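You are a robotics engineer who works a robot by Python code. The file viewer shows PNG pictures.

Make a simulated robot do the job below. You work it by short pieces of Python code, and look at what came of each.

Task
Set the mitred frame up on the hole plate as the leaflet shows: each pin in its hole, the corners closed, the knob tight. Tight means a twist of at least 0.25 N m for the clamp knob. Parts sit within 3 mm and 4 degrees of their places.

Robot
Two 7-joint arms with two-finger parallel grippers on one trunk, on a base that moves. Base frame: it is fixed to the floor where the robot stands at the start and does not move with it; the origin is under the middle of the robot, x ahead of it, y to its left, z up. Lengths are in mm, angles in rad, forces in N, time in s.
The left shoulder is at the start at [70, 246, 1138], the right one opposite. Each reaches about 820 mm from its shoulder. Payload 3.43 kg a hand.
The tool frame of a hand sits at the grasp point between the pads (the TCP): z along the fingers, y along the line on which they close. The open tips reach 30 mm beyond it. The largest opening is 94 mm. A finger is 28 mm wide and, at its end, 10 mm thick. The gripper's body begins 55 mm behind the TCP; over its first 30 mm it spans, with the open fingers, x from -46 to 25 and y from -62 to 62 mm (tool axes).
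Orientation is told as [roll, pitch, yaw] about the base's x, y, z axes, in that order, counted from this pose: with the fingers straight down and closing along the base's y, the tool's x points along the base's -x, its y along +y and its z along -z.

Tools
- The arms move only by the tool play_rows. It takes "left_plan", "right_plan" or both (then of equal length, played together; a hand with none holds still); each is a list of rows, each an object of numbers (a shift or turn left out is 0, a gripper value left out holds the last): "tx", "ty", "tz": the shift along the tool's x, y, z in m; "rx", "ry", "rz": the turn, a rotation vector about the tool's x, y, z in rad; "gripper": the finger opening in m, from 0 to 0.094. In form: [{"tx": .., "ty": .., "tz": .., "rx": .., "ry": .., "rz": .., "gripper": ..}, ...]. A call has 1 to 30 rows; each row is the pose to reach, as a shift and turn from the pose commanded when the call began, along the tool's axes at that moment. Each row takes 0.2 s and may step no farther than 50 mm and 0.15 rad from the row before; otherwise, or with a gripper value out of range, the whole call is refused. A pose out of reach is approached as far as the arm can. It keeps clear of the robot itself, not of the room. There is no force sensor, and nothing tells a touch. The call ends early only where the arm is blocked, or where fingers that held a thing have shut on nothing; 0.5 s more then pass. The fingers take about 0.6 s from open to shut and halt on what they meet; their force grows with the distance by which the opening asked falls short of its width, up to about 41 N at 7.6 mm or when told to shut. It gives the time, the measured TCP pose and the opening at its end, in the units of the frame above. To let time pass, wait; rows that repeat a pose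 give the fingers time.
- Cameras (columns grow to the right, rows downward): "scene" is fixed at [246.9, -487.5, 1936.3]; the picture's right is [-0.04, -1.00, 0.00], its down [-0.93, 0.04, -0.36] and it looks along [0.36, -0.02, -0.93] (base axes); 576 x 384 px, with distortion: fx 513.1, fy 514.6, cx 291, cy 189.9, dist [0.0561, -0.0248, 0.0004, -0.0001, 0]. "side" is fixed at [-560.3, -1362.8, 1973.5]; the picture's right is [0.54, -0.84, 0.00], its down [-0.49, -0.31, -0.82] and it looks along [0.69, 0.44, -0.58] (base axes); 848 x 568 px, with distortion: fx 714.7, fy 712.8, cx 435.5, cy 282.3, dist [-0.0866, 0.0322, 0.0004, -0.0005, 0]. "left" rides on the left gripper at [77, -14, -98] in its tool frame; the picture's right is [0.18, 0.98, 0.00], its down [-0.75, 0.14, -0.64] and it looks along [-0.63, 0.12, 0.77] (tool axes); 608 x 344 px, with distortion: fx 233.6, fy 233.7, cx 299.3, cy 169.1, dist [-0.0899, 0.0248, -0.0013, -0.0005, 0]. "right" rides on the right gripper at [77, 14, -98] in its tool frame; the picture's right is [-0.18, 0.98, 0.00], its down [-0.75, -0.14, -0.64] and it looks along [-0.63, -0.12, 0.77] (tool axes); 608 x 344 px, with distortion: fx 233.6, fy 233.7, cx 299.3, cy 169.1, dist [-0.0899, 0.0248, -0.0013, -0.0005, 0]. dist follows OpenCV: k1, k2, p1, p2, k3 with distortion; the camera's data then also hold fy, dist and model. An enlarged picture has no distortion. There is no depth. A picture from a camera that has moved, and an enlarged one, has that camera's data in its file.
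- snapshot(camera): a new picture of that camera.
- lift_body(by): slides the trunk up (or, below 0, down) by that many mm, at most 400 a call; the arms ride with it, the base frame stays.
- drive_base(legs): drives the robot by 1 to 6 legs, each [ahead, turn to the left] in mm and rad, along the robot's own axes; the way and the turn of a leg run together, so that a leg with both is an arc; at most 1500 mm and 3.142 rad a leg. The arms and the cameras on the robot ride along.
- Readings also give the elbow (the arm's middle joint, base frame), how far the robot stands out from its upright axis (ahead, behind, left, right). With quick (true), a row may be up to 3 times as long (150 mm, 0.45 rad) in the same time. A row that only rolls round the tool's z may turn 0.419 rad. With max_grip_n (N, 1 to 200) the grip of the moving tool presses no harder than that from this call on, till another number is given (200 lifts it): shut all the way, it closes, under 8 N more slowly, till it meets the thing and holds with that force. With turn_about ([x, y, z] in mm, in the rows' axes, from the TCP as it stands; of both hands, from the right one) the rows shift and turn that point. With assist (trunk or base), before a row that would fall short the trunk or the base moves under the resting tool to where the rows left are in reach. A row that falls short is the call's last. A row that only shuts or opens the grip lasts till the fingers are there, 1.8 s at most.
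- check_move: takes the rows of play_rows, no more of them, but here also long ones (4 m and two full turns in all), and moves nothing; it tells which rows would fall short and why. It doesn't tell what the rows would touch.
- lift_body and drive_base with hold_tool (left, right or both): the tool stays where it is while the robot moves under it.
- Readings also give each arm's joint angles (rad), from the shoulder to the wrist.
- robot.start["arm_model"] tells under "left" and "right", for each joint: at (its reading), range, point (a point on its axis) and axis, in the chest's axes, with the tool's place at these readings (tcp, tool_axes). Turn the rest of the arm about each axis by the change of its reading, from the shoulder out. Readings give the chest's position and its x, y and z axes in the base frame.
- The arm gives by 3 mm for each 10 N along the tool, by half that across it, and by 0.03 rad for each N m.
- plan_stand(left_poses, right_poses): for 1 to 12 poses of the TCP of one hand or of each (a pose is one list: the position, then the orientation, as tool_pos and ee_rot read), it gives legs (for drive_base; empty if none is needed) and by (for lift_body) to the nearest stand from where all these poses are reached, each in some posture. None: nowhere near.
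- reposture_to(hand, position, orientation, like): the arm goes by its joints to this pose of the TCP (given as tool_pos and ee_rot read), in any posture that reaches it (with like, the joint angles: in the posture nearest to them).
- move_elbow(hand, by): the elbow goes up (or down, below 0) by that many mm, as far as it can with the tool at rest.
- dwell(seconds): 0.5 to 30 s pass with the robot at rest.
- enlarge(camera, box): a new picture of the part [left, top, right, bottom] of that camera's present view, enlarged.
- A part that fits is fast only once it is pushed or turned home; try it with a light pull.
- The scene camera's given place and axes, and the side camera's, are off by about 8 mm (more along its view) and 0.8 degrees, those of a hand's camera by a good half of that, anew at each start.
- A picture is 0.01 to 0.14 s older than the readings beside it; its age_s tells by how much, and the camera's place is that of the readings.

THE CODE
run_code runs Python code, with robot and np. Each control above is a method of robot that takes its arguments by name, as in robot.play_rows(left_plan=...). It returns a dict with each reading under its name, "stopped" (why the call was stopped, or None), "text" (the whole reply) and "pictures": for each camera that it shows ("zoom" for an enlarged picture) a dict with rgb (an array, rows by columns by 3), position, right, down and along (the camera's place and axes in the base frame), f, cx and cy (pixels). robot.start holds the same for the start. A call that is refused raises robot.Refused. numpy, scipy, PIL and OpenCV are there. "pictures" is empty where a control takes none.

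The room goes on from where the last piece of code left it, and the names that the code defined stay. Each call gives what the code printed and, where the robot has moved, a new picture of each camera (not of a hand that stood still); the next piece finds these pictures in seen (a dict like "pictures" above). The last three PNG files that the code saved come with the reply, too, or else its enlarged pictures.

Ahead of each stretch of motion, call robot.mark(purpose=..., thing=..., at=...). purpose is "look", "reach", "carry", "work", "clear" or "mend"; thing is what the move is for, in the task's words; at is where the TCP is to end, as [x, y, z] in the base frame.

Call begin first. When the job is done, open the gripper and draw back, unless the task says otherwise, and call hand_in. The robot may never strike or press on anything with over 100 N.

Request:
begin()

```text
The code runs in /workdir/runs/start0.
time_s: 0.0
left_tool_pos: [477.6, -57.5, 1117.1]
left_ee_rot: [0.001, 0.0, -0.001]
left_gripper_width: 94.2
left_joint angles: [2.508, -0.122, 0.838, 1.288, 0.082, -1.6, 1.342]
left_elbow: [253.2, 186.9, 1355.6]
right_tool_pos: [185.7, -594.1, 1101.1]
right_ee_rot: [0.001, 0.001, 0.0]
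right_gripper_width: 93.9
right_joint angles: [2.815, 0.019, -1.396, 1.965, 0.726, -1.326, -1.173]
right_elbow: [164.1, -280.6, 1410.5]
trunk travel left (down, up): [-718.0, 122.0]
robot x, y, heading: [0.0, -1.1, -0.0]
stands out: [533.0, 272.0, 309.0, 657.0]
chest position: [0.3, 0.5, 1137.3]
chest axes: [[1.0, 0.0, -0.0001], [0.0, 1.0, 0.0002], [0.0001, -0.0002, 1.0]]
at 0 s; pictures: scene, right, left, side
```

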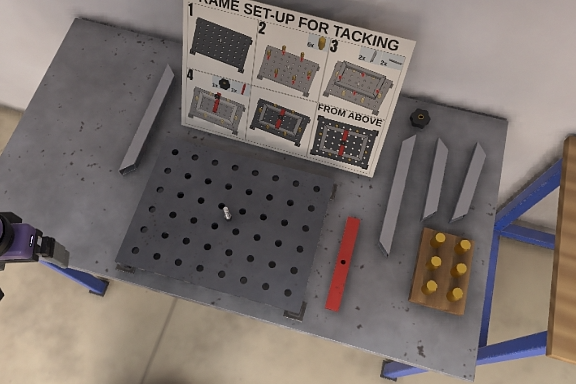

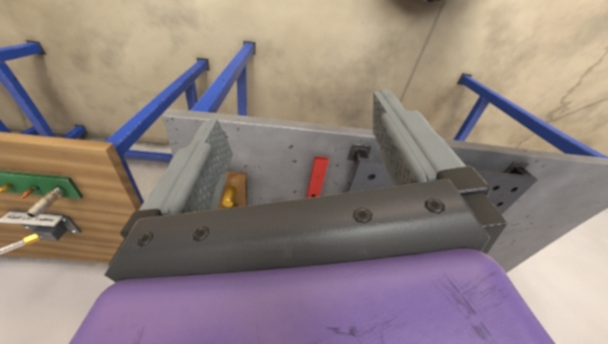

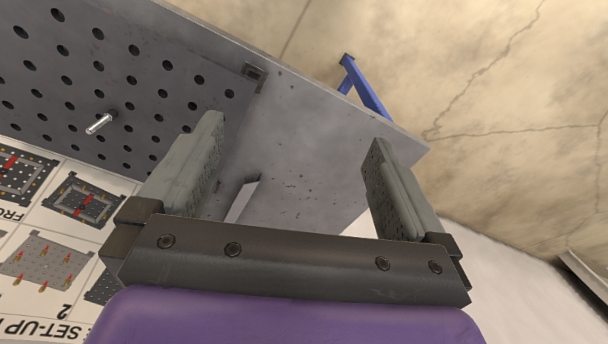

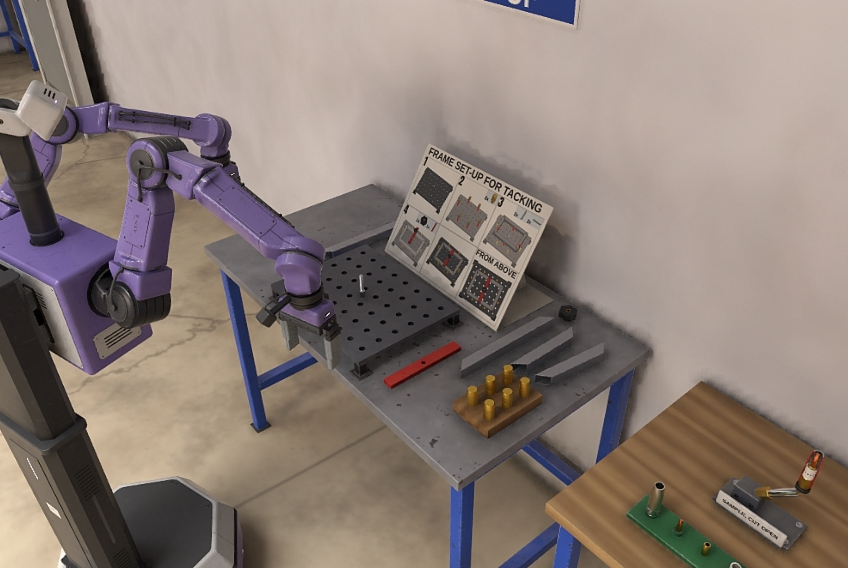

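```python
from PIL import Image
import cv2
print(robot.start.keys())
print(robot.start['text'])
def save(rgb,name): Image.fromarray(np.asarray(rgb).astype(np.uint8)).save(name)
r=robot.enlarge(camera='scene',box=[175,0,425,180])
print(r['text']); z=r['pictures']['zoom']; print({k:(v if k!='rgb' else v.shape) for k,v in z.items()})
save(z['rgb'],'a.png')
r=robot.enlarge(camera='scene',box=[300,100,396,180]); save(r['pictures']['zoom']['rgb'],'b.png')
r=robot.enlarge(camera='scene',box=[245,15,341,105]); save(r['pictures']['zoom']['rgb'],'c.png')
```

```text
dict_keys(['stopped', 'text', 'time_s', 'left_tool_pos', 'left_ee_rot', 'left_gripper_width', 'left_joint angles', 'left_elbow', 'right_tool_pos', 'right_ee_rot', 'right_gripper_width', 'right_joint angles', 'right_elbow', 'trunk travel left (down, up)', 'robot x, y, heading', 'stands out', 'chest position', 'chest axes', 'pictures', 'arm_model'])
time_s: 0.0
left_tool_pos: [477.6, -57.5, 1117.1]
left_ee_rot: [0.001, 0.0, -0.001]
left_gripper_width: 94.2
left_joint angles: [2.508, -0.122, 0.838, 1.288, 0.082, -1.6, 1.342]
left_elbow: [253.2, 186.9, 1355.6]
right_tool_pos: [185.7, -594.1, 1101.1]
right_ee_rot: [0.001, 0.001, 0.0]
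right_gripper_width: 93.9
right_joint angles: [2.815, 0.019, -1.396, 1.965, 0.726, -1.326, -1.173]
right_elbow: [164.1, -280.6, 1410.5]
trunk travel left (down, up): [-718.0, 122.0]
robot x, y, heading: [0.0, -1.1, -0.0]
stands out: [533.0, 272.0, 309.0, 657.0]
chest position: [0.3, 0.5, 1137.3]
chest axes: [[1.0, 0.0, -0.0001], [0.0, 1.0, 0.0002], [0.0001, -0.0002, 1.0]]
2.15 times; it has an f, cx and cy of its own
{'position': array([ 246.9, -487.5, 1936.3]), 'right': array([-0.0426, -0.9991,  0.    ]), 'down': array([-0.931 ,  0.0397, -0.3627]), 'along': array([ 0.3624, -0.0154, -0.9319]), 'f': 1105.7, 'cx': 268.6, 'cy': 405.2, 'age_s': 0.109, 'rgb': (384, 576, 3)}
at 0 s; pictures: a.png, b.png, c.png
```

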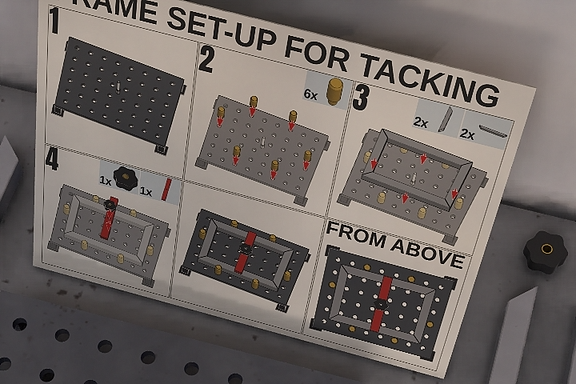

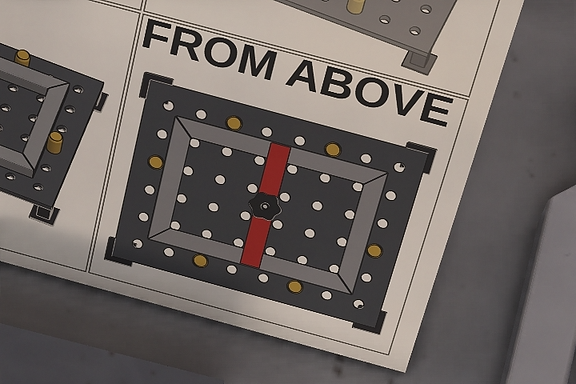

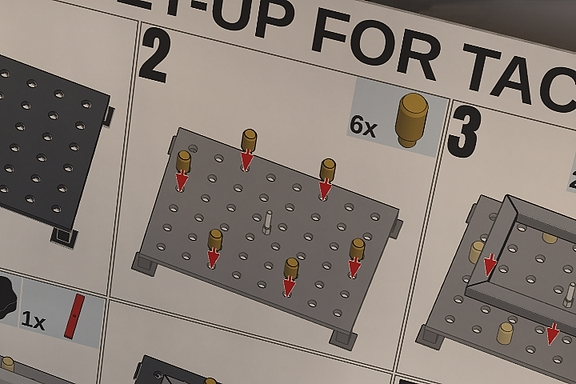

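```python
def zoom(cam,box,name=None,scale=1):
    r=robot.enlarge(camera=cam,box=box); z=r['pictures']['zoom']
    if name:
        im=z['rgb']
        if scale!=1: im=cv2.resize(im,None,fx=scale,fy=scale,interpolation=cv2.INTER_CUBIC)
        save(im,name)
    return z
zoom('scene',[308,115,384,175],'a.png',2)
zoom('scene',[315,35,411,115],'b.png',2)
zoom('scene',[180,65,315,150],'c.png',2)
```

```text
at 0 s; pictures: a.png, b.png, c.png
```

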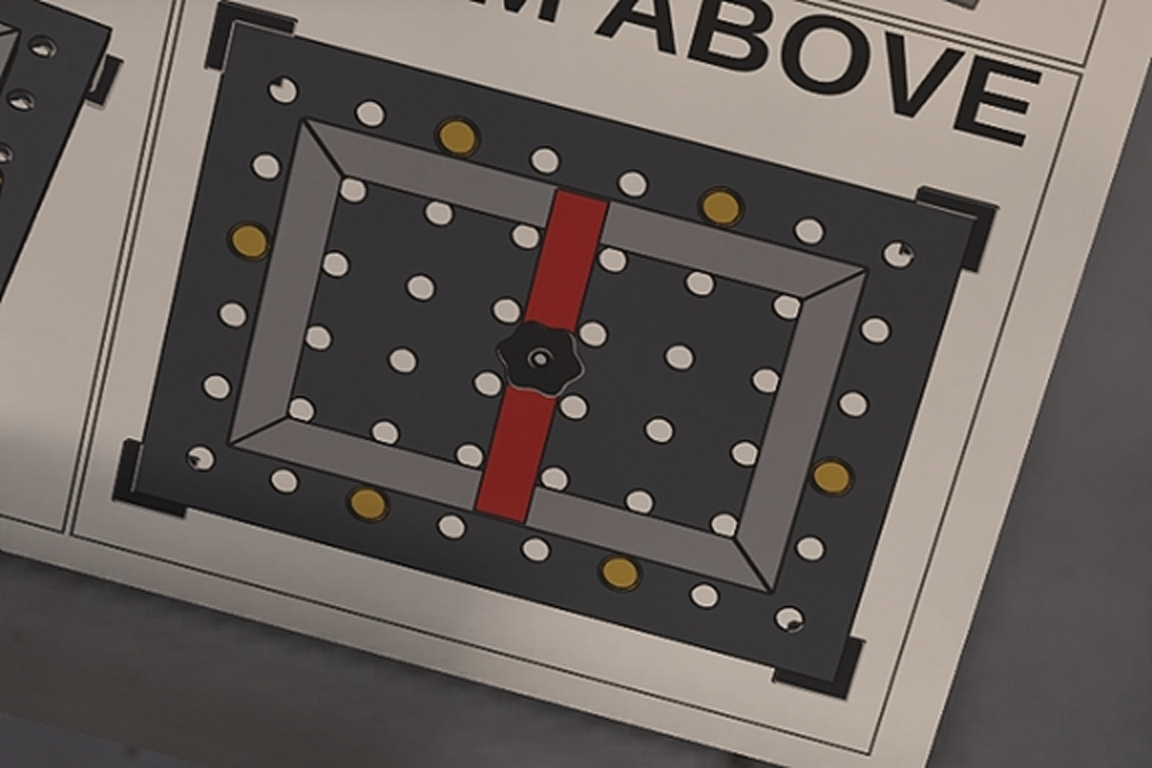

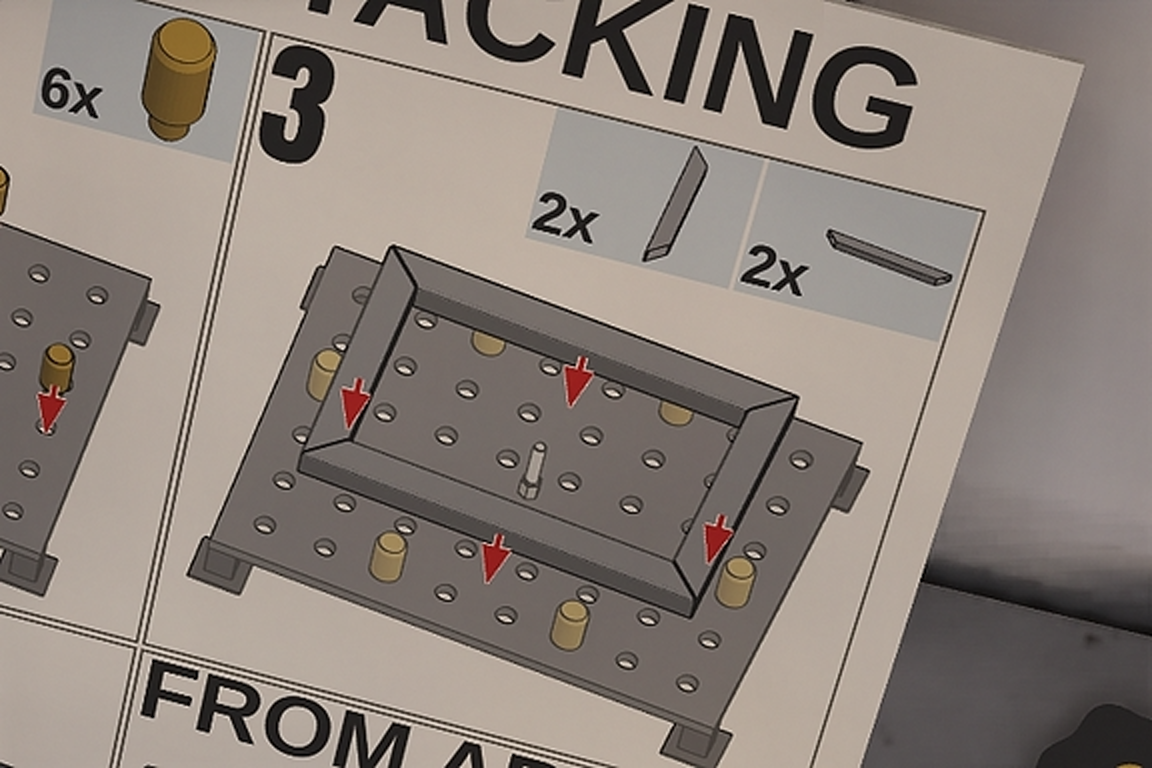

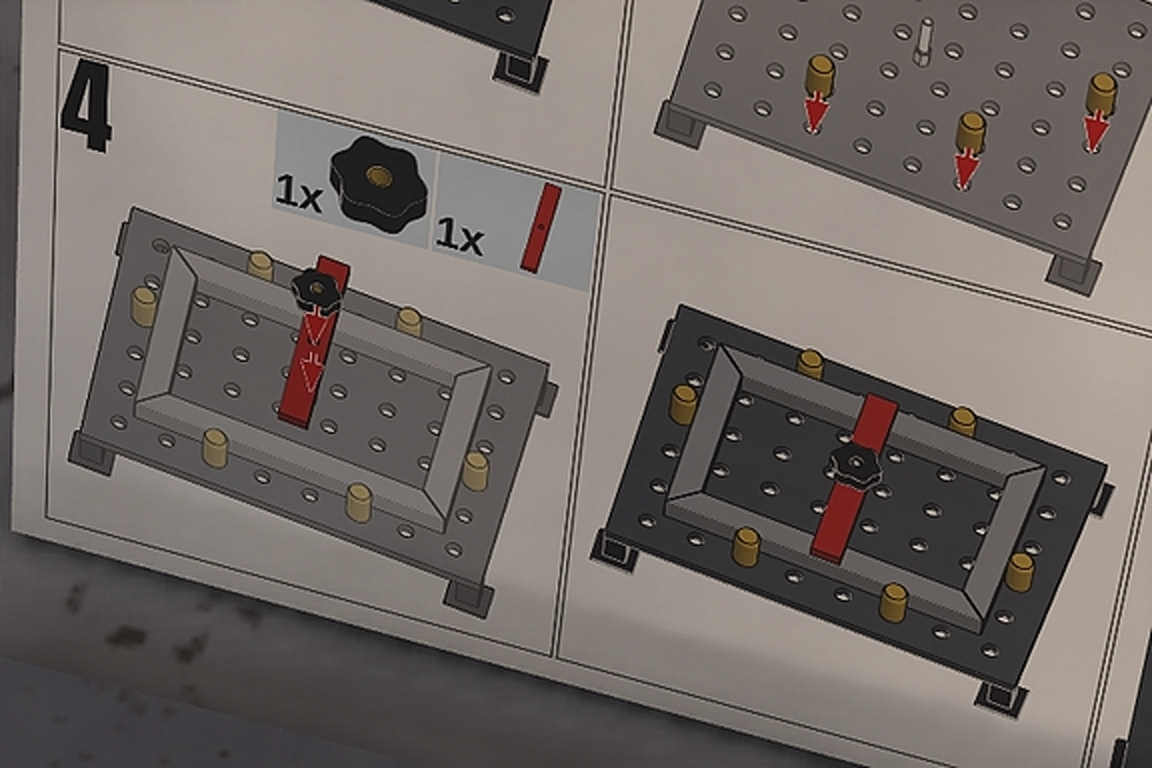

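```python
Z={}
Z['s_plate']=zoom('scene',[105,130,345,325],'a.png',2)
Z['s_pins']=zoom('scene',[385,220,500,320],'b.png',2)
Z['s_tubes']=zoom('scene',[350,100,510,262],'c.png',2)
```

```text
at 0 s; pictures: a.png, b.png, c.png
```

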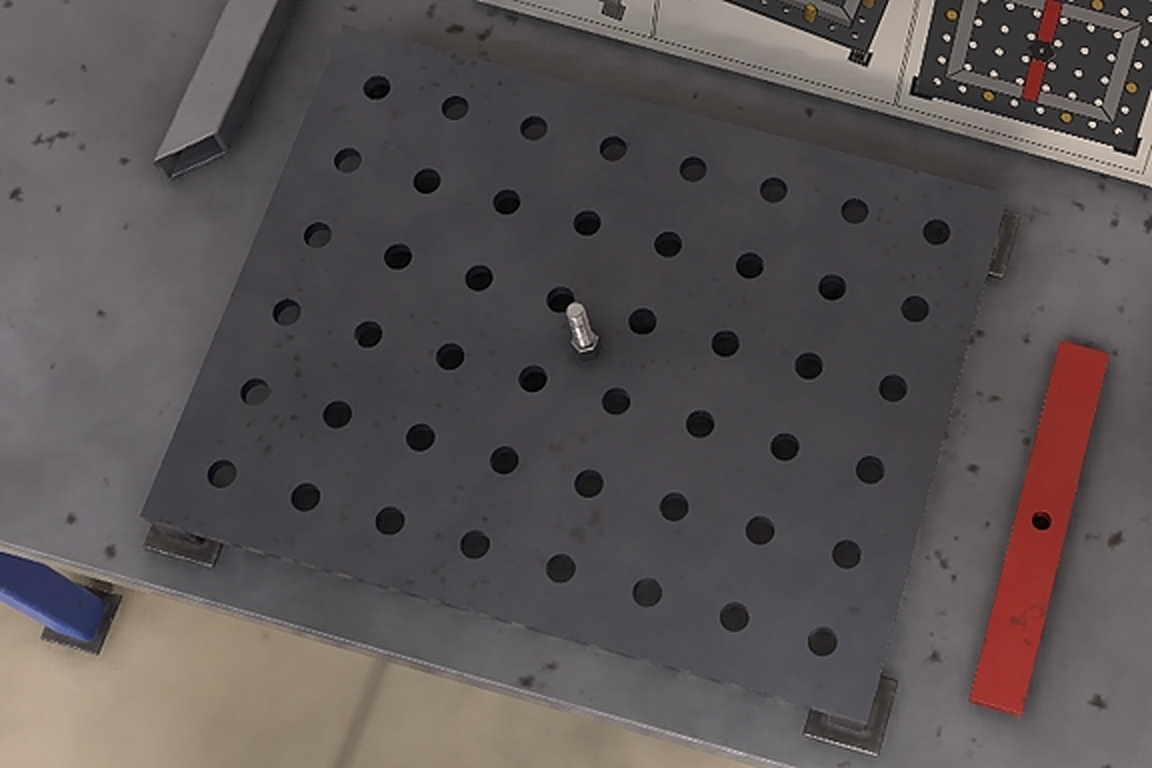

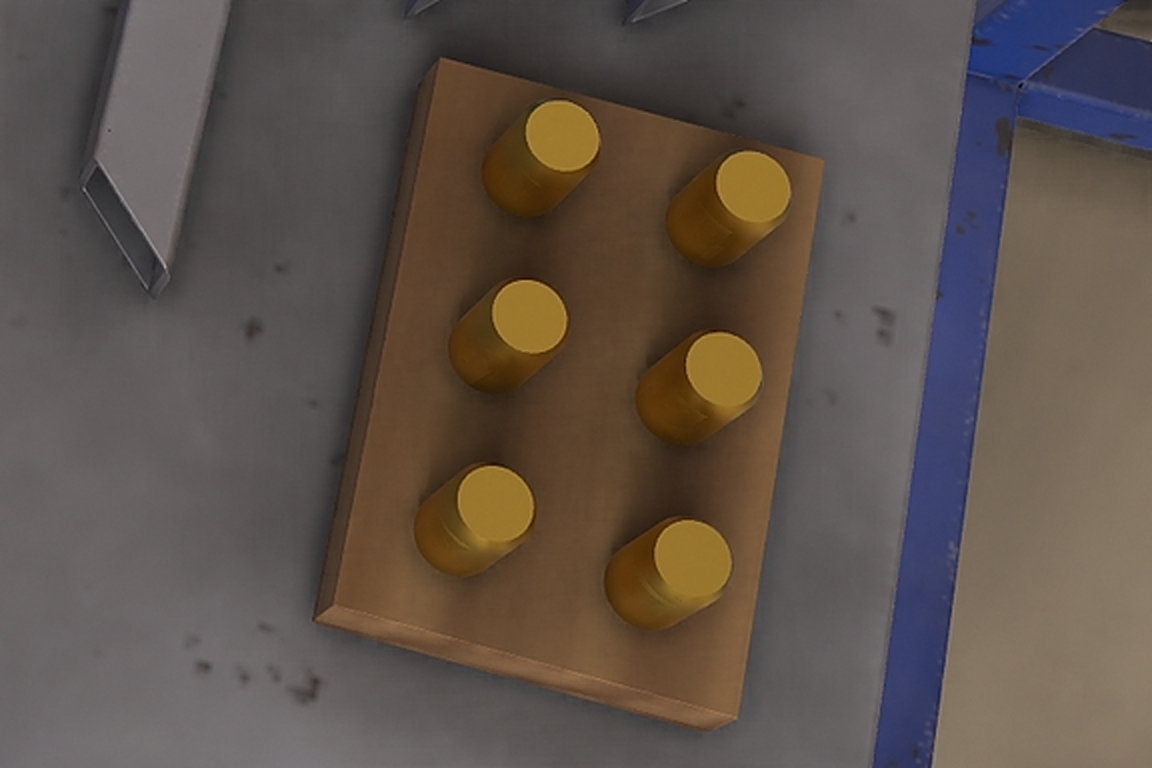

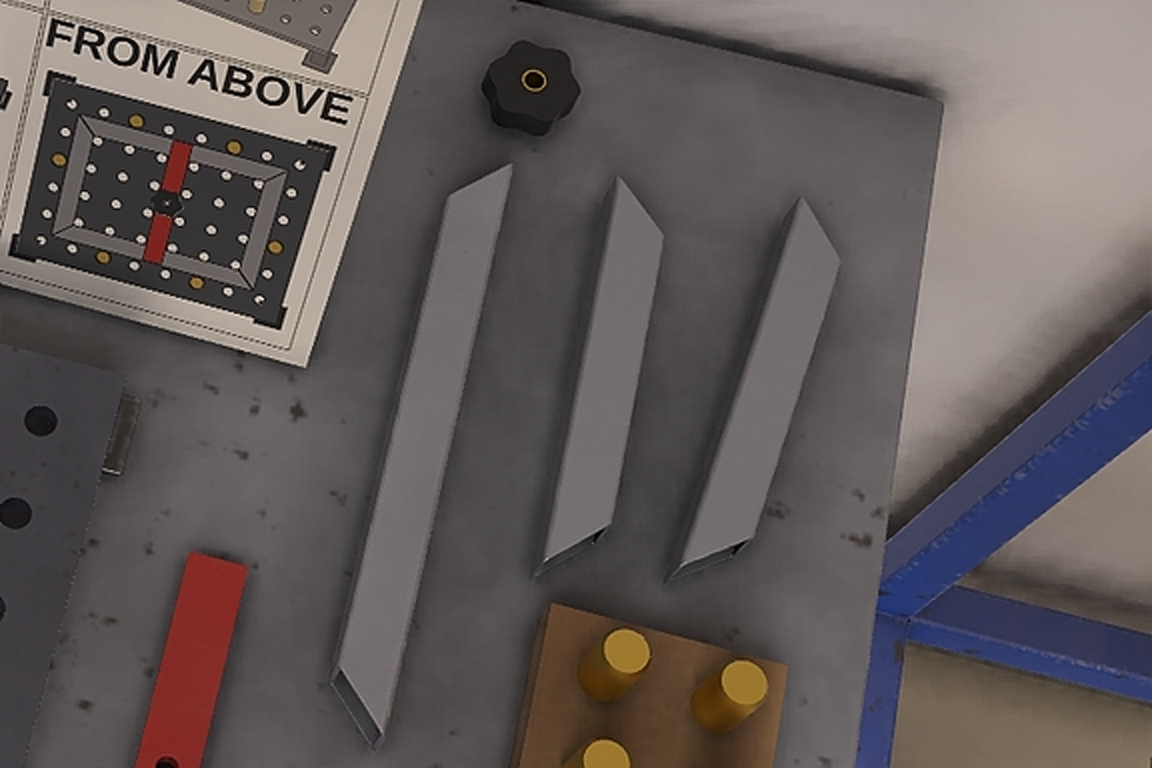

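```python
Z['d_plate']=zoom('side',[290,225,480,385],'a.png',2)
Z['d_pins']=zoom('side',[435,350,565,445],'b.png',2)
Z['d_tubes']=zoom('side',[450,290,620,400],'c.png',2)
```

```text
at 0 s; pictures: a.png, b.png, c.png
```

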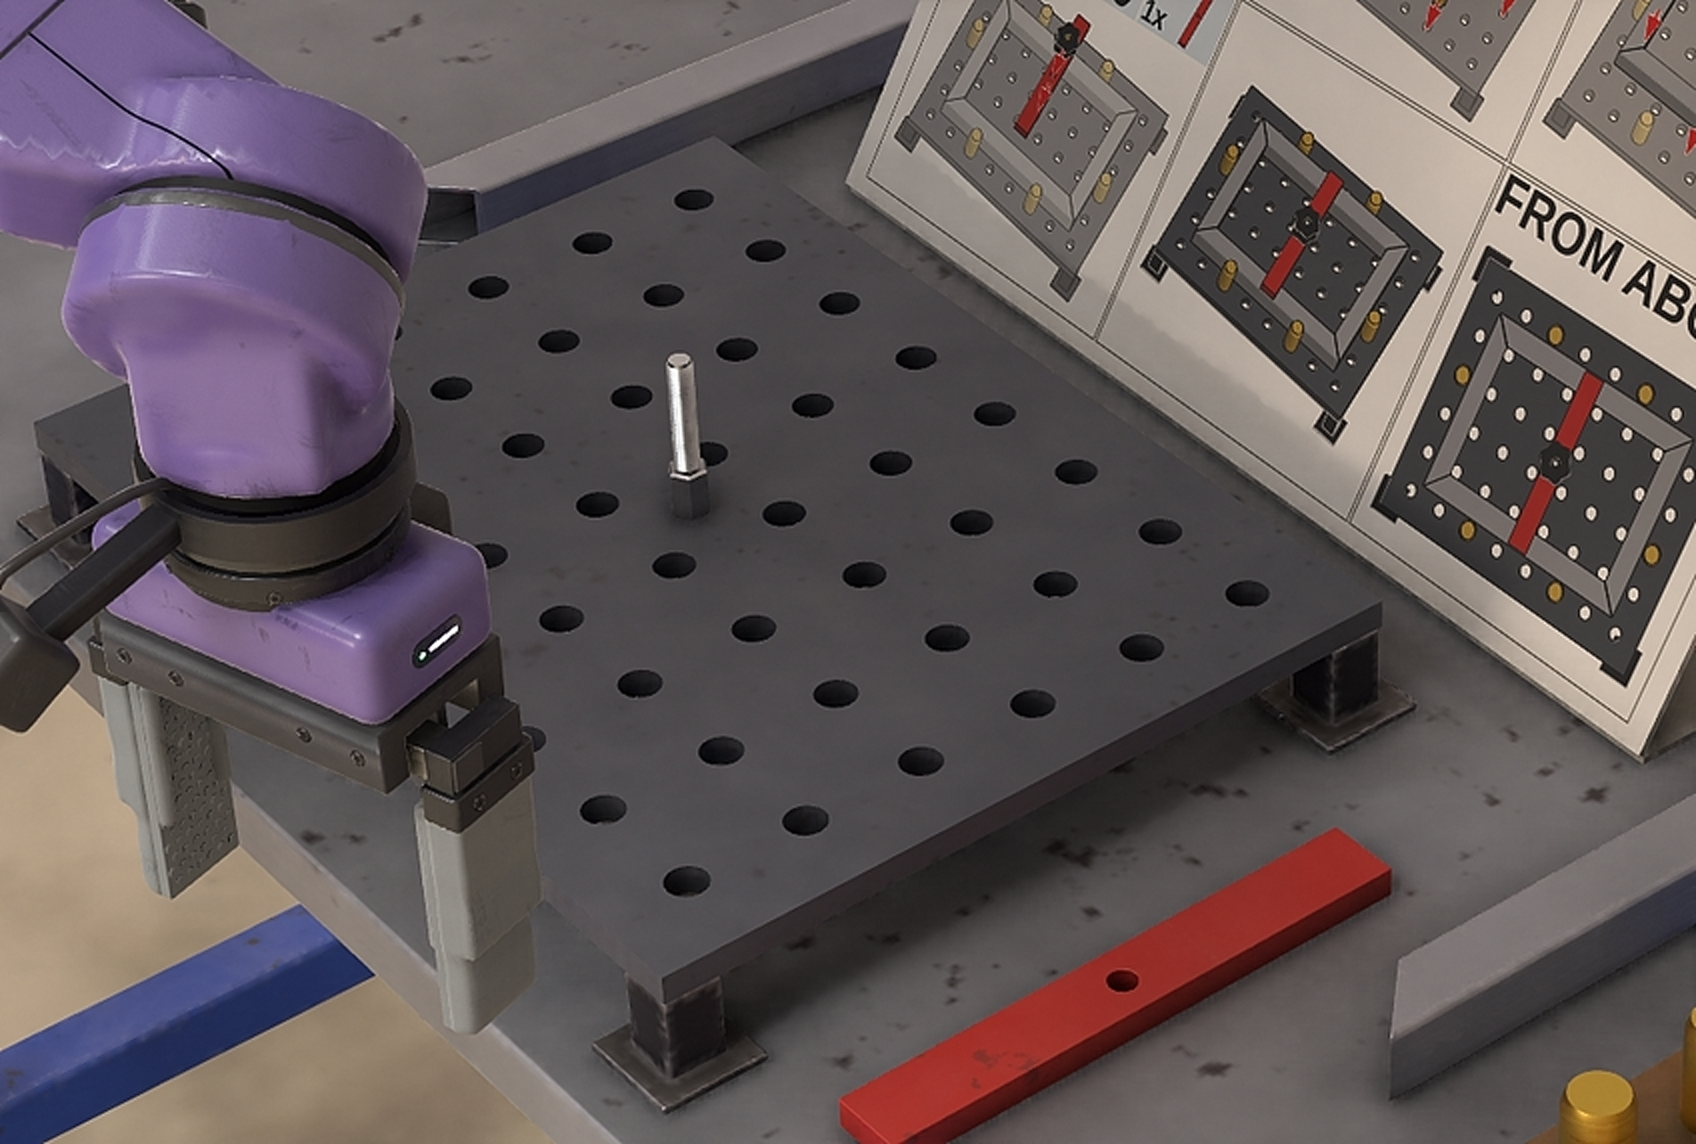

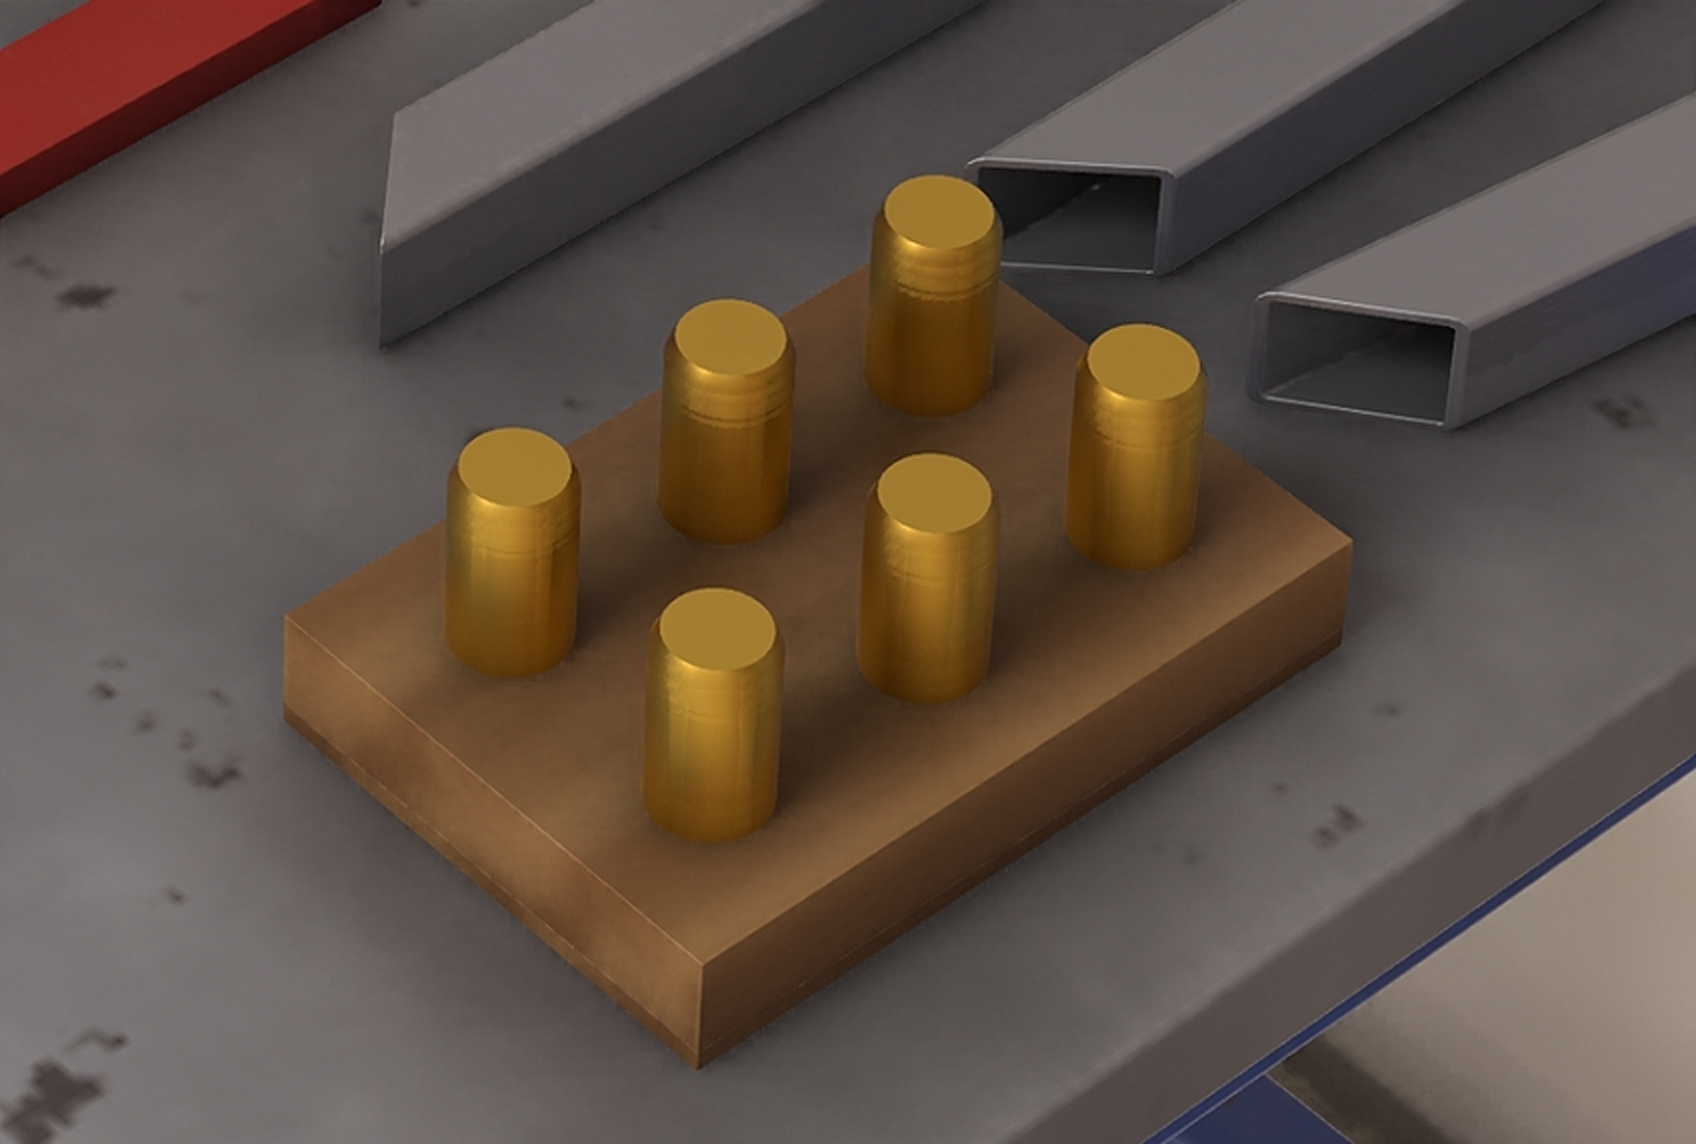

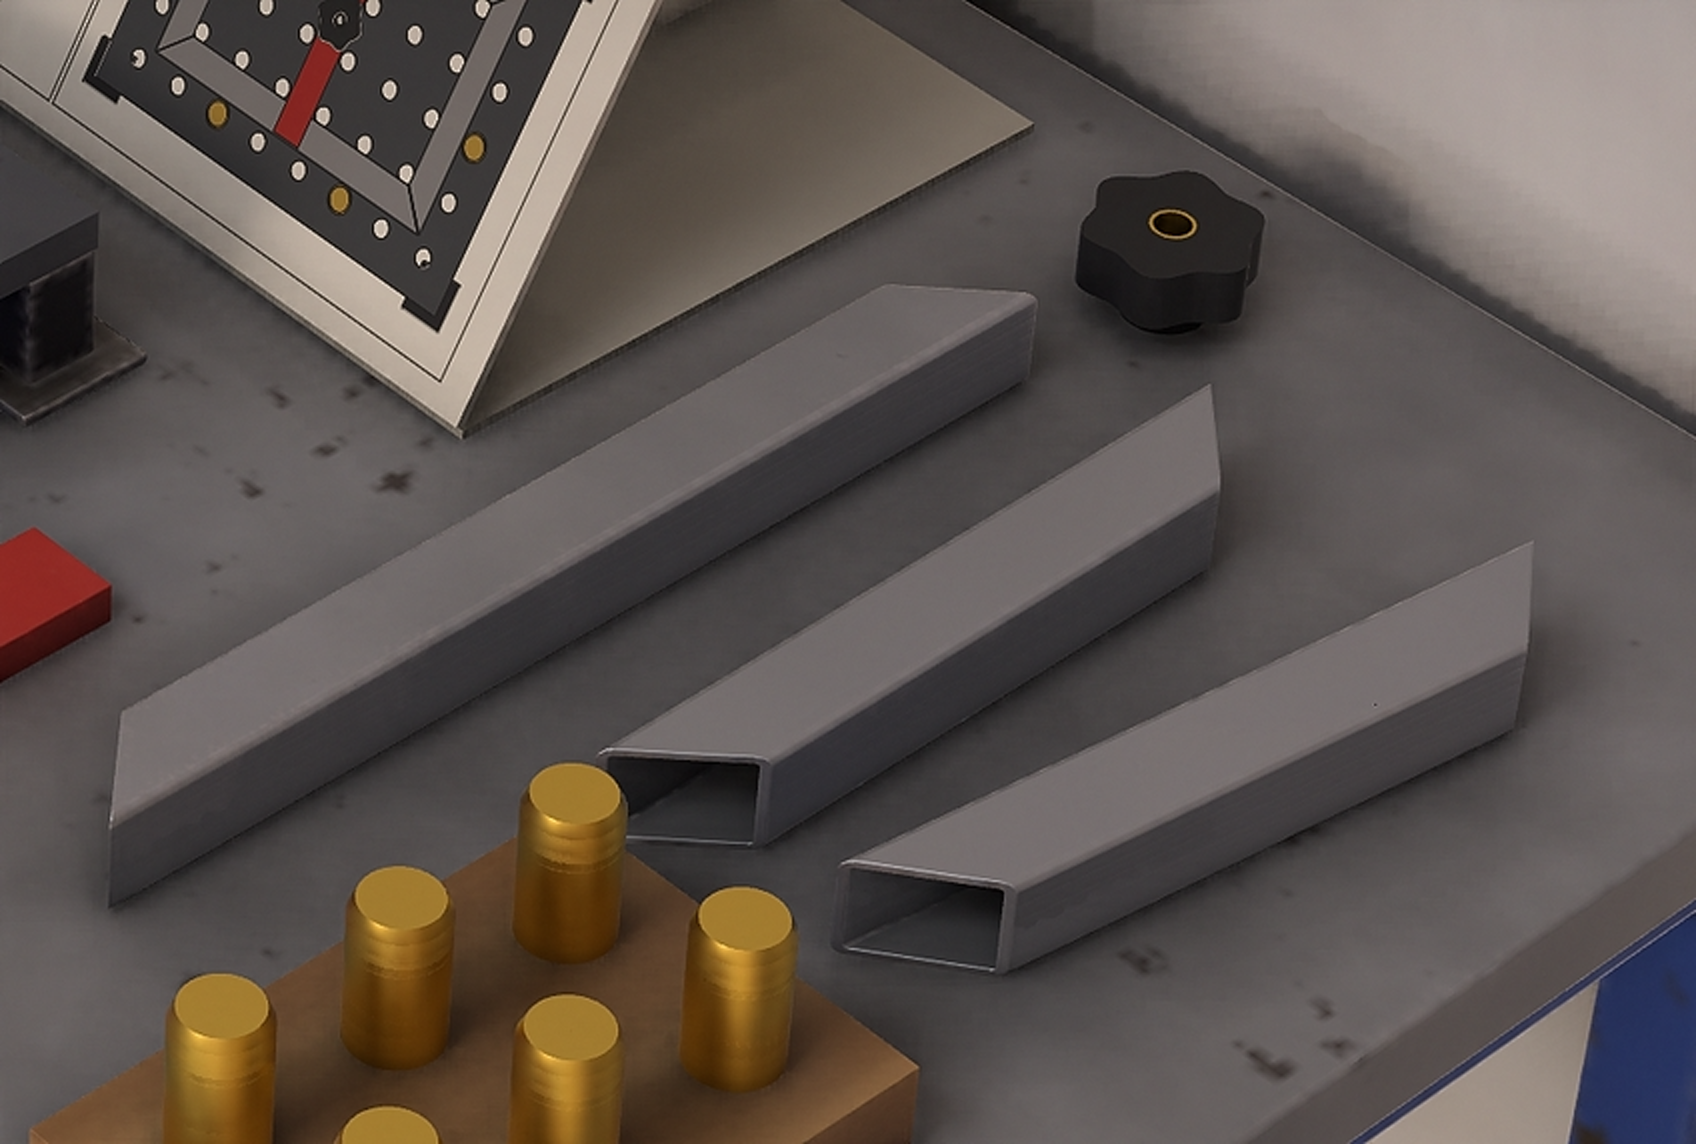

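```python
import json
print(json.dumps(robot.start['arm_model'],default=lambda o:np.asarray(o).tolist()))
for c,p in robot.start['pictures'].items(): print(c,{k:(v if k!='rgb' else v.shape) for k,v in p.items()})
Z['s_t4']=zoom('scene',[90,55,210,185],'a.png',2)
Z['l_plate']=zoom('left',[0,0,304,172],'b.png',2)
Z['r_all']=zoom('right',[160,90,560,260],'c.png',2)
print({k:(v if k!='rgb' else v.shape) for k,v in Z['l_plate'].items()})
print([m for m in dir(robot) if not m.startswith('_')])
```

```text
{"left": {"at": [2.50874, -0.12287, 0.83723, 1.28753, 0.08273, -1.60099, 1.34251], "range": [[-1.15192, 2.96706], [-0.40143, 2.56563], [-2.56563, 2.56563], [0.03491, 2.51327], [-2.86234, 2.86234], [-2.86234, 2.86234], [-3.00197, 3.00197]], "point": [[69.9, 177.3, 0.0], [69.9, 246.5, 0.0], [120.9, 235.9, 69.5], [254.2, 189.2, 217.8], [334.4, 112.4, 220.2], [477.9, -56.4, 168.6], [477.9, -56.4, 113.6]], "axis": [[0.0, -1.0, 0.0002], [-0.8064, 0.0001, 0.5914], [-0.5869, 0.1224, -0.8004], [0.6475, 0.6645, -0.3732], [-0.6308, 0.7421, 0.2269], [-0.8436, -0.1959, 0.4999], [-0.0005, 0.0005, 1.0]], "slides": [false, false, false, false, false, false, false], "tcp": [478.0, -56.5, -21.4], "tool_axes": [[-1.0, -0.0001, -0.0005], [-0.0001, 1.0, -0.0005], [0.0005, -0.0005, -1.0]]}, "right": {"at": [2.81591, 0.01885, -1.39644, 1.96542, 0.72553, -1.32628, -1.17269], "range": [[-1.15192, 2.96706], [-0.40143, 2.56563], [-2.56563, 2.56563], [0.03491, 2.51327], [-2.86234, 2.86234], [-2.86234, 2.86234], [-3.00197, 3.00197]], "point": [[69.9, -176.8, 0.1], [69.9, -246.1, 0.1], [97.7, -247.7, 82.4], [167.2, -280.6, 272.2], [180.2, -388.9, 251.2], [185.5, -594.0, 153.0], [185.5, -594.0, 98.0]], "axis": [[0.0, -1.0, 0.0002], [0.9475, -0.0001, -0.3199], [0.3198, -0.0186, 0.9473], [0.9342, 0.1733, -0.312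], [0.0232, -0.9018, -0.4315], [-0.7982, -0.336, -0.5], [-0.0001, -0.0003, -1.0]], "slides": [false, false, false, false, false, false, false], "tcp": [185.5, -594.1, -37.0], "tool_axes": [[-1.0, -0.0001, 0.0001], [-0.0001, 1.0, -0.0003], [-0.0001, -0.0003, -1.0]]}}
scene {'position': array([ 246.9, -487.5, 1936.3]), 'right': array([-0.0426, -0.9991,  0.    ]), 'down': array([-0.931 ,  0.0397, -0.3627]), 'along': array([ 0.3624, -0.0154, -0.9319]), 'f': 513.1, 'cx': 291.0, 'cy': 189.9, 'fy': 514.6, 'dist': array([ 0.0561, -0.0248,  0.0004, -0.0001,  0.    ]), 'model': 'radial', 'age_s': 0.109, 'rgb': (384, 576, 3)}
right {'position': array([ 108.6, -579.4, 1198.8]), 'right': array([ 0.1851,  0.9827, -0.001 ]), 'down': array([ 0.7545, -0.1415,  0.6409]), 'along': array([ 0.6296, -0.1194, -0.7677]), 'f': 233.6, 'cx': 299.3, 'cy': 169.1, 'fy': 233.7, 'dist': array([-0.0899,  0.0248, -0.0013, -0.0005,  0.    ]), 'model': 'radial', 'age_s': 0.113, 'rgb': (344, 608, 3)}
left {'position': array([ 400.9,  -72.9, 1213.6]), 'right': array([-0.185 ,  0.9827, -0.0011]), 'down': array([0.7532, 0.1425, 0.6421]), 'along': array([ 0.6311,  0.1181, -0.7667]), 'f': 233.6, 'cx': 299.3, 'cy': 169.1, 'fy': 233.7, 'dist': array([-0.0899,  0.0248, -0.0013, -0.0005,  0.    ]), 'model': 'radial', 'age_s': 0.114, 'rgb': (344, 608, 3)}
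side {'position': array([ -560.3, -1362.8,  1973.5]), 'right': array([ 0.5417, -0.8406,  0.    ]), 'down': array([-0.4855, -0.3129, -0.8163]), 'along': array([ 0.6862,  0.4422, -0.5776]), 'f': 714.7, 'cx': 435.5, 'cy': 282.3, 'fy': 712.8, 'dist': array([-0.0866,  0.0322,  0.0004, -0.0005,  0.    ]), 'model': 'radial', 'age_s': 0.112, 'rgb': (568, 848, 3)}
{'position': array([ 400.9,  -72.9, 1213.6]), 'right': array([-0.185 ,  0.9827, -0.0011]), 'down': array([0.7532, 0.1425, 0.6421]), 'along': array([ 0.6311,  0.1181, -0.7667]), 'f': 430.5, 'cx': 598.7, 'cy': 335.4, 'age_s': 0.114, 'rgb': (346, 608, 3)}
['Refused', 'start']
at 0 s; pictures: a.png, b.png, c.png
```

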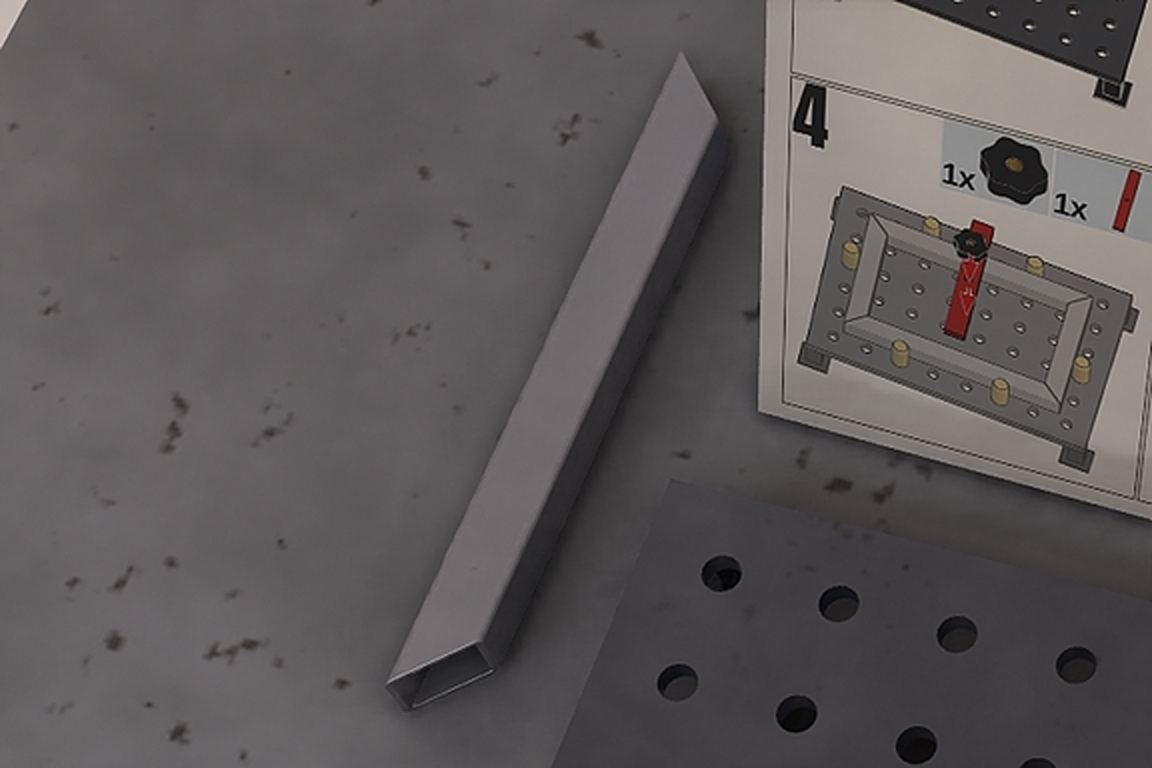

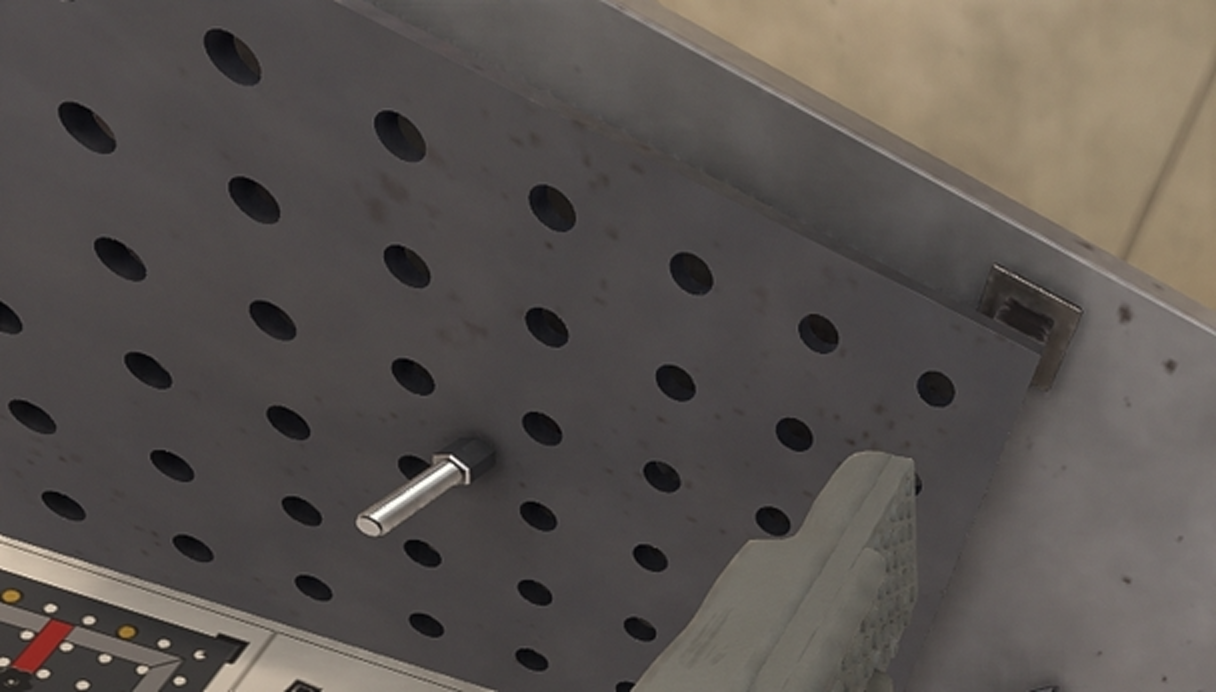

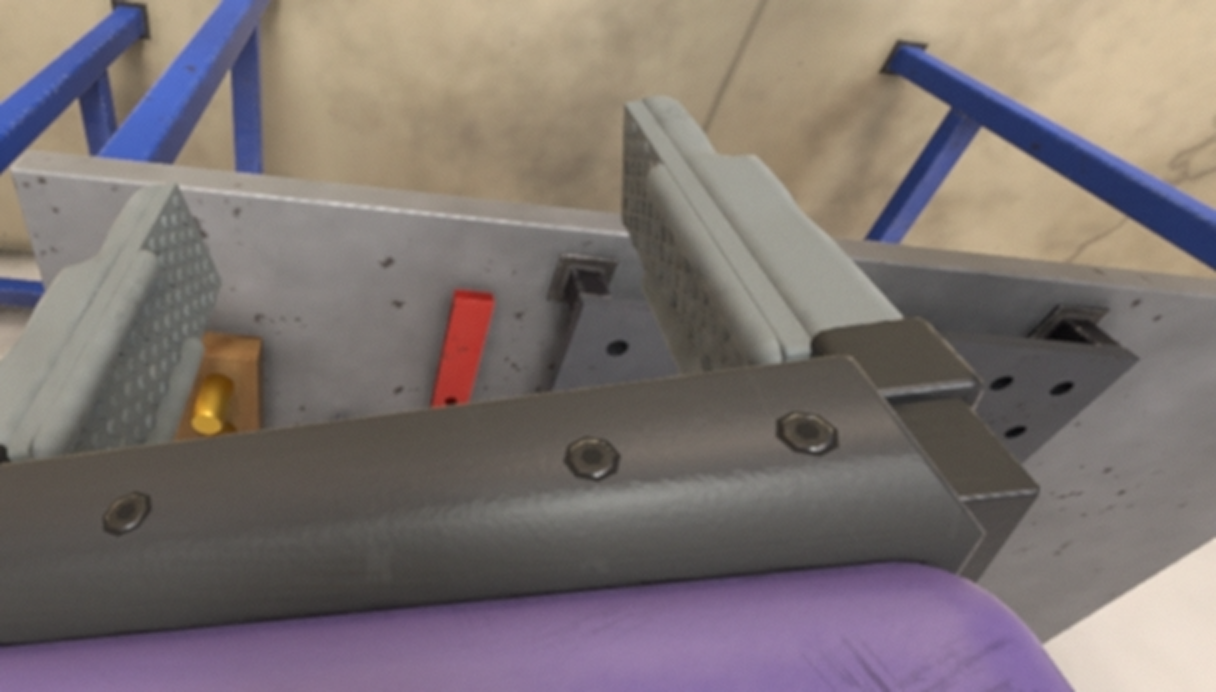

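```python
from scipy.spatial.transform import Rotation as Rot
from scipy.optimize import least_squares
from scipy import ndimage as ndi
np.set_printoptions(precision=3,suppress=True,linewidth=160)
def camR(c):
    M=np.array([c['right'],c['down'],c['along']],float).T
    U,_,Vt=np.linalg.svd(M); return U@Vt
def nrm(c,uv):
    uv=np.asarray(uv,float).reshape(-1,2)
    if 'dist' in c:
        K=np.array([[c['f'],0,c['cx']],[0,c['fy'],c['cy']],[0,0,1]])
        return cv2.undistortPoints(uv.reshape(-1,1,2),K,np.array(c['dist'])).reshape(-1,2)
    return (uv-[c['cx'],c['cy']])/c['f']
def pix(c,n):
    n=np.asarray(n,float).reshape(-1,2)
    if 'dist' in c:
        K=np.array([[c['f'],0,c['cx']],[0,c['fy'],c['cy']],[0,0,1]])
        return cv2.projectPoints(np.c_[n,np.ones(len(n))],np.zeros(3),np.zeros(3),K,np.array(c['dist']))[0].reshape(-1,2)
    return n*c['f']+[c['cx'],c['cy']]
def h2(uv,s=2): return (np.asarray(uv,float)+.5)/s-.5
def ray0(c,uv):
    n=nrm(c,uv); d=np.c_[n,np.ones(len(n))]@camR(c).T
    return np.array(c['position'],float),d/np.linalg.norm(d,axis=1)[:,None]
def tri_rays(rs):
    A=np.zeros((3,3));b=np.zeros(3)
    for o,d in rs:
        d=np.ravel(d);M=np.eye(3)-np.outer(d,d);A+=M;b+=M@o
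    P=np.linalg.solve(A,b)
    return P,[round(float(np.linalg.norm(np.cross(P-o,np.ravel(d)))),2) for o,d in rs]
for a,b in [((376,87),(693,199)),((936,231),(1247,593)),((822,641),(686,881))]:
    print(tri_rays([ray0(Z['s_plate'],h2(a)),ray0(Z['d_plate'],h2(b))]))
print(tri_rays([ray0(Z['s_plate'],h2((575,311))),ray0(Z['d_plate'],h2((679,358))),ray0(Z['l_plate'],h2((369,525)))]))
print(tri_rays([ray0(Z['s_plate'],h2((222,473))),ray0(Z['l_plate'],h2((936,388))),ray0(Z['r_all'],h2((1062,387)))]))
```

```text
(array([ 780.471, -242.253,  849.563]), [5.75, 5.75])
(array([ 679.76 , -569.925,  845.532]), [9.35, 9.35])
(array([ 445.914, -493.675,  842.88 ]), [7.49, 7.49])
(array([ 621.868, -364.316,  912.149]), [12.49, 4.01, 11.41])
(array([ 555.511, -159.075,  842.804]), [8.62, 11.08, 2.81])
at 0 s; pictures: none, as the robot has not moved
```

```python
def gray(c): return cv2.cvtColor(np.asarray(c['rgb']).astype(np.uint8),cv2.COLOR_RGB2GRAY).astype(float)
def refine_ellipse(img,ctr,A,r0,sign=1,span=0.35,n=48,ret=False):
    # A: 2x2 map from plane mm to px; finds the edge (dark inside if sign=1) near radius r0 (mm); fits a circle in the plane
    ctr=np.array(ctr,float); r=r0
    for it in range(3):
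        th=np.linspace(0,2*np.pi,n,endpoint=False); sp=span if it==0 else min(span,0.25)
        rs=np.linspace(r*(1-sp),r*(1+sp),41)
        D=np.c_[np.cos(th),np.sin(th)]
        P=ctr+ (rs[None,:,None]*D[:,None,:])@A.T
        if P[...,0].min()<1 or P[...,1].min()<1 or P[...,0].max()>img.shape[1]-2 or P[...,1].max()>img.shape[0]-2: return None
        v=ndi.map_coordinates(img,[P[...,1],P[...,0]],order=1)
        g=np.gradient(ndi.gaussian_filter1d(v,1.5,axis=1),axis=1)
        g=np.abs(g) if sign==0 else g*sign
        k=g.argmax(1); st=g.max(1)
        rr=[]
        for i in range(n):
            w=np.clip(g[i]-0.5*st[i],0,None); m=np.abs(np.arange(41)-k[i])<8; w=w*m
            rr.append((w*rs).sum()/(w.sum()+1e-9))
        Q=np.array(rr)[:,None]*D
        s=least_squares(lambda p:np.linalg.norm(Q-p[:2],axis=1)-p[2],[0,0,r],loss='cauchy',f_scale=0.02*r0)
        ctr=ctr+A@s.x[:2]; r=s.x[2]
        res=np.abs(s.fun)
    return ctr,r,float((res<0.05*r0).mean()),float(np.median(st))
def gridxy(i,j,p=50.): # i column (0 left..7 right), j row (0 far .. 5 near) -> (u forward, v left)
    return np.array([(2.5-j)*p,(3.5-i)*p])
def holes_from_H(c,H,minq=0.8):
    img=gray(c); out={}
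    def f(q):
        w=H@np.r_[q,1]; return pix(c,w[:2]/w[2])[0]
    for i in range(8):
        for j in range(6):
            q=gridxy(i,j); ctr=f(q); A=np.c_[f(q+[.5,0])-f(q-[.5,0]),f(q+[0,.5])-f(q-[0,.5])]
            r=refine_ellipse(img,ctr,A,8.2,span=0.45)
            if r and r[2]>=minq and 7.3<r[1]<9.2: out[(i,j)]=r
    return out
def seedH(c,d):
    src=np.array([gridxy(*k) for k in d]); dst=nrm(c,h2(np.array(list(d.values()))))
    return cv2.findHomography(src,dst)[0]
seeds={'s_plate':{(0,0):(376,87),(7,0):(936,231),(7,5):(822,641),(0,5):(222,473)},
'd_plate':{(0,0):(693,199),(7,0):(1247,593),(7,5):(686,881),(0,2):(488,287),(6,5):(603,809)},
'l_plate':{(0,5):(936,388),(5,5):(232,56),(5,0):(426,624),(6,4):(87,127),(0,4):(905,480)}}
del seeds['l_plate'][(0,4)]
for k in ['s_plate','d_plate']:
    H=seedH(Z[k],seeds[k]); hs=holes_from_H(Z[k],H); Z[k]['holes']=hs
    print(k,len(hs),np.mean([h[1] for h in hs.values()]))
    src=np.array([gridxy(*q) for q in hs]); dst=np.array([h[0] for h in hs.values()])
    H2=cv2.findHomography(src,dst)[0]; print(' rms',np.sqrt(((cv2.perspectiveTransform(src[None],H2)[0]-dst)**2).mean()))
# identify the left-view holes
for uv in [(936,388),(818,333),(232,56),(87,127),(426,624),(794,434),(63,505)]:
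    o,d=ray0(Z['l_plate'],h2(uv)); P=o+d[0]*(840-o[2])/d[0][2]
    a=np.radians(-17.3); dd=P[:2]-[613,-368]; u=dd@[np.cos(a),np.sin(a)]; v=dd@[-np.sin(a),np.cos(a)]
    print(uv,P,3.5-v/50,2.5-u/50)
```

```text
s_plate 48 8.024944618099738
 rms 0.04419934799802751
d_plate 36 8.038038738074697
 rms 0.033230413387210785
(936, 388) [ 568.89  -159.953  840.   ] -0.21035835310191375 4.579644362885883
(818, 333) [ 553.8   -209.205  840.   ] 0.8198570002923291 4.574867544663781
(232, 56) [ 492.573 -404.375  840.   ] 4.910839218435159 4.583245734174378
(87, 127) [ 526.486 -468.454  840.   ] 5.932735133708771 3.5545544626172836
(426, 624) [ 753.361 -432.438  840.   ] 3.8956533692024466 -0.5634716871671963
(794, 434) [ 603.063 -224.323  840.   ] 0.8155577815124913 3.54426712270095
(63, 505) [ 707.4   -579.074  840.   ] 6.969054012711771 -0.5579438430582506
at 0 s; pictures: none, as the robot has not moved
```

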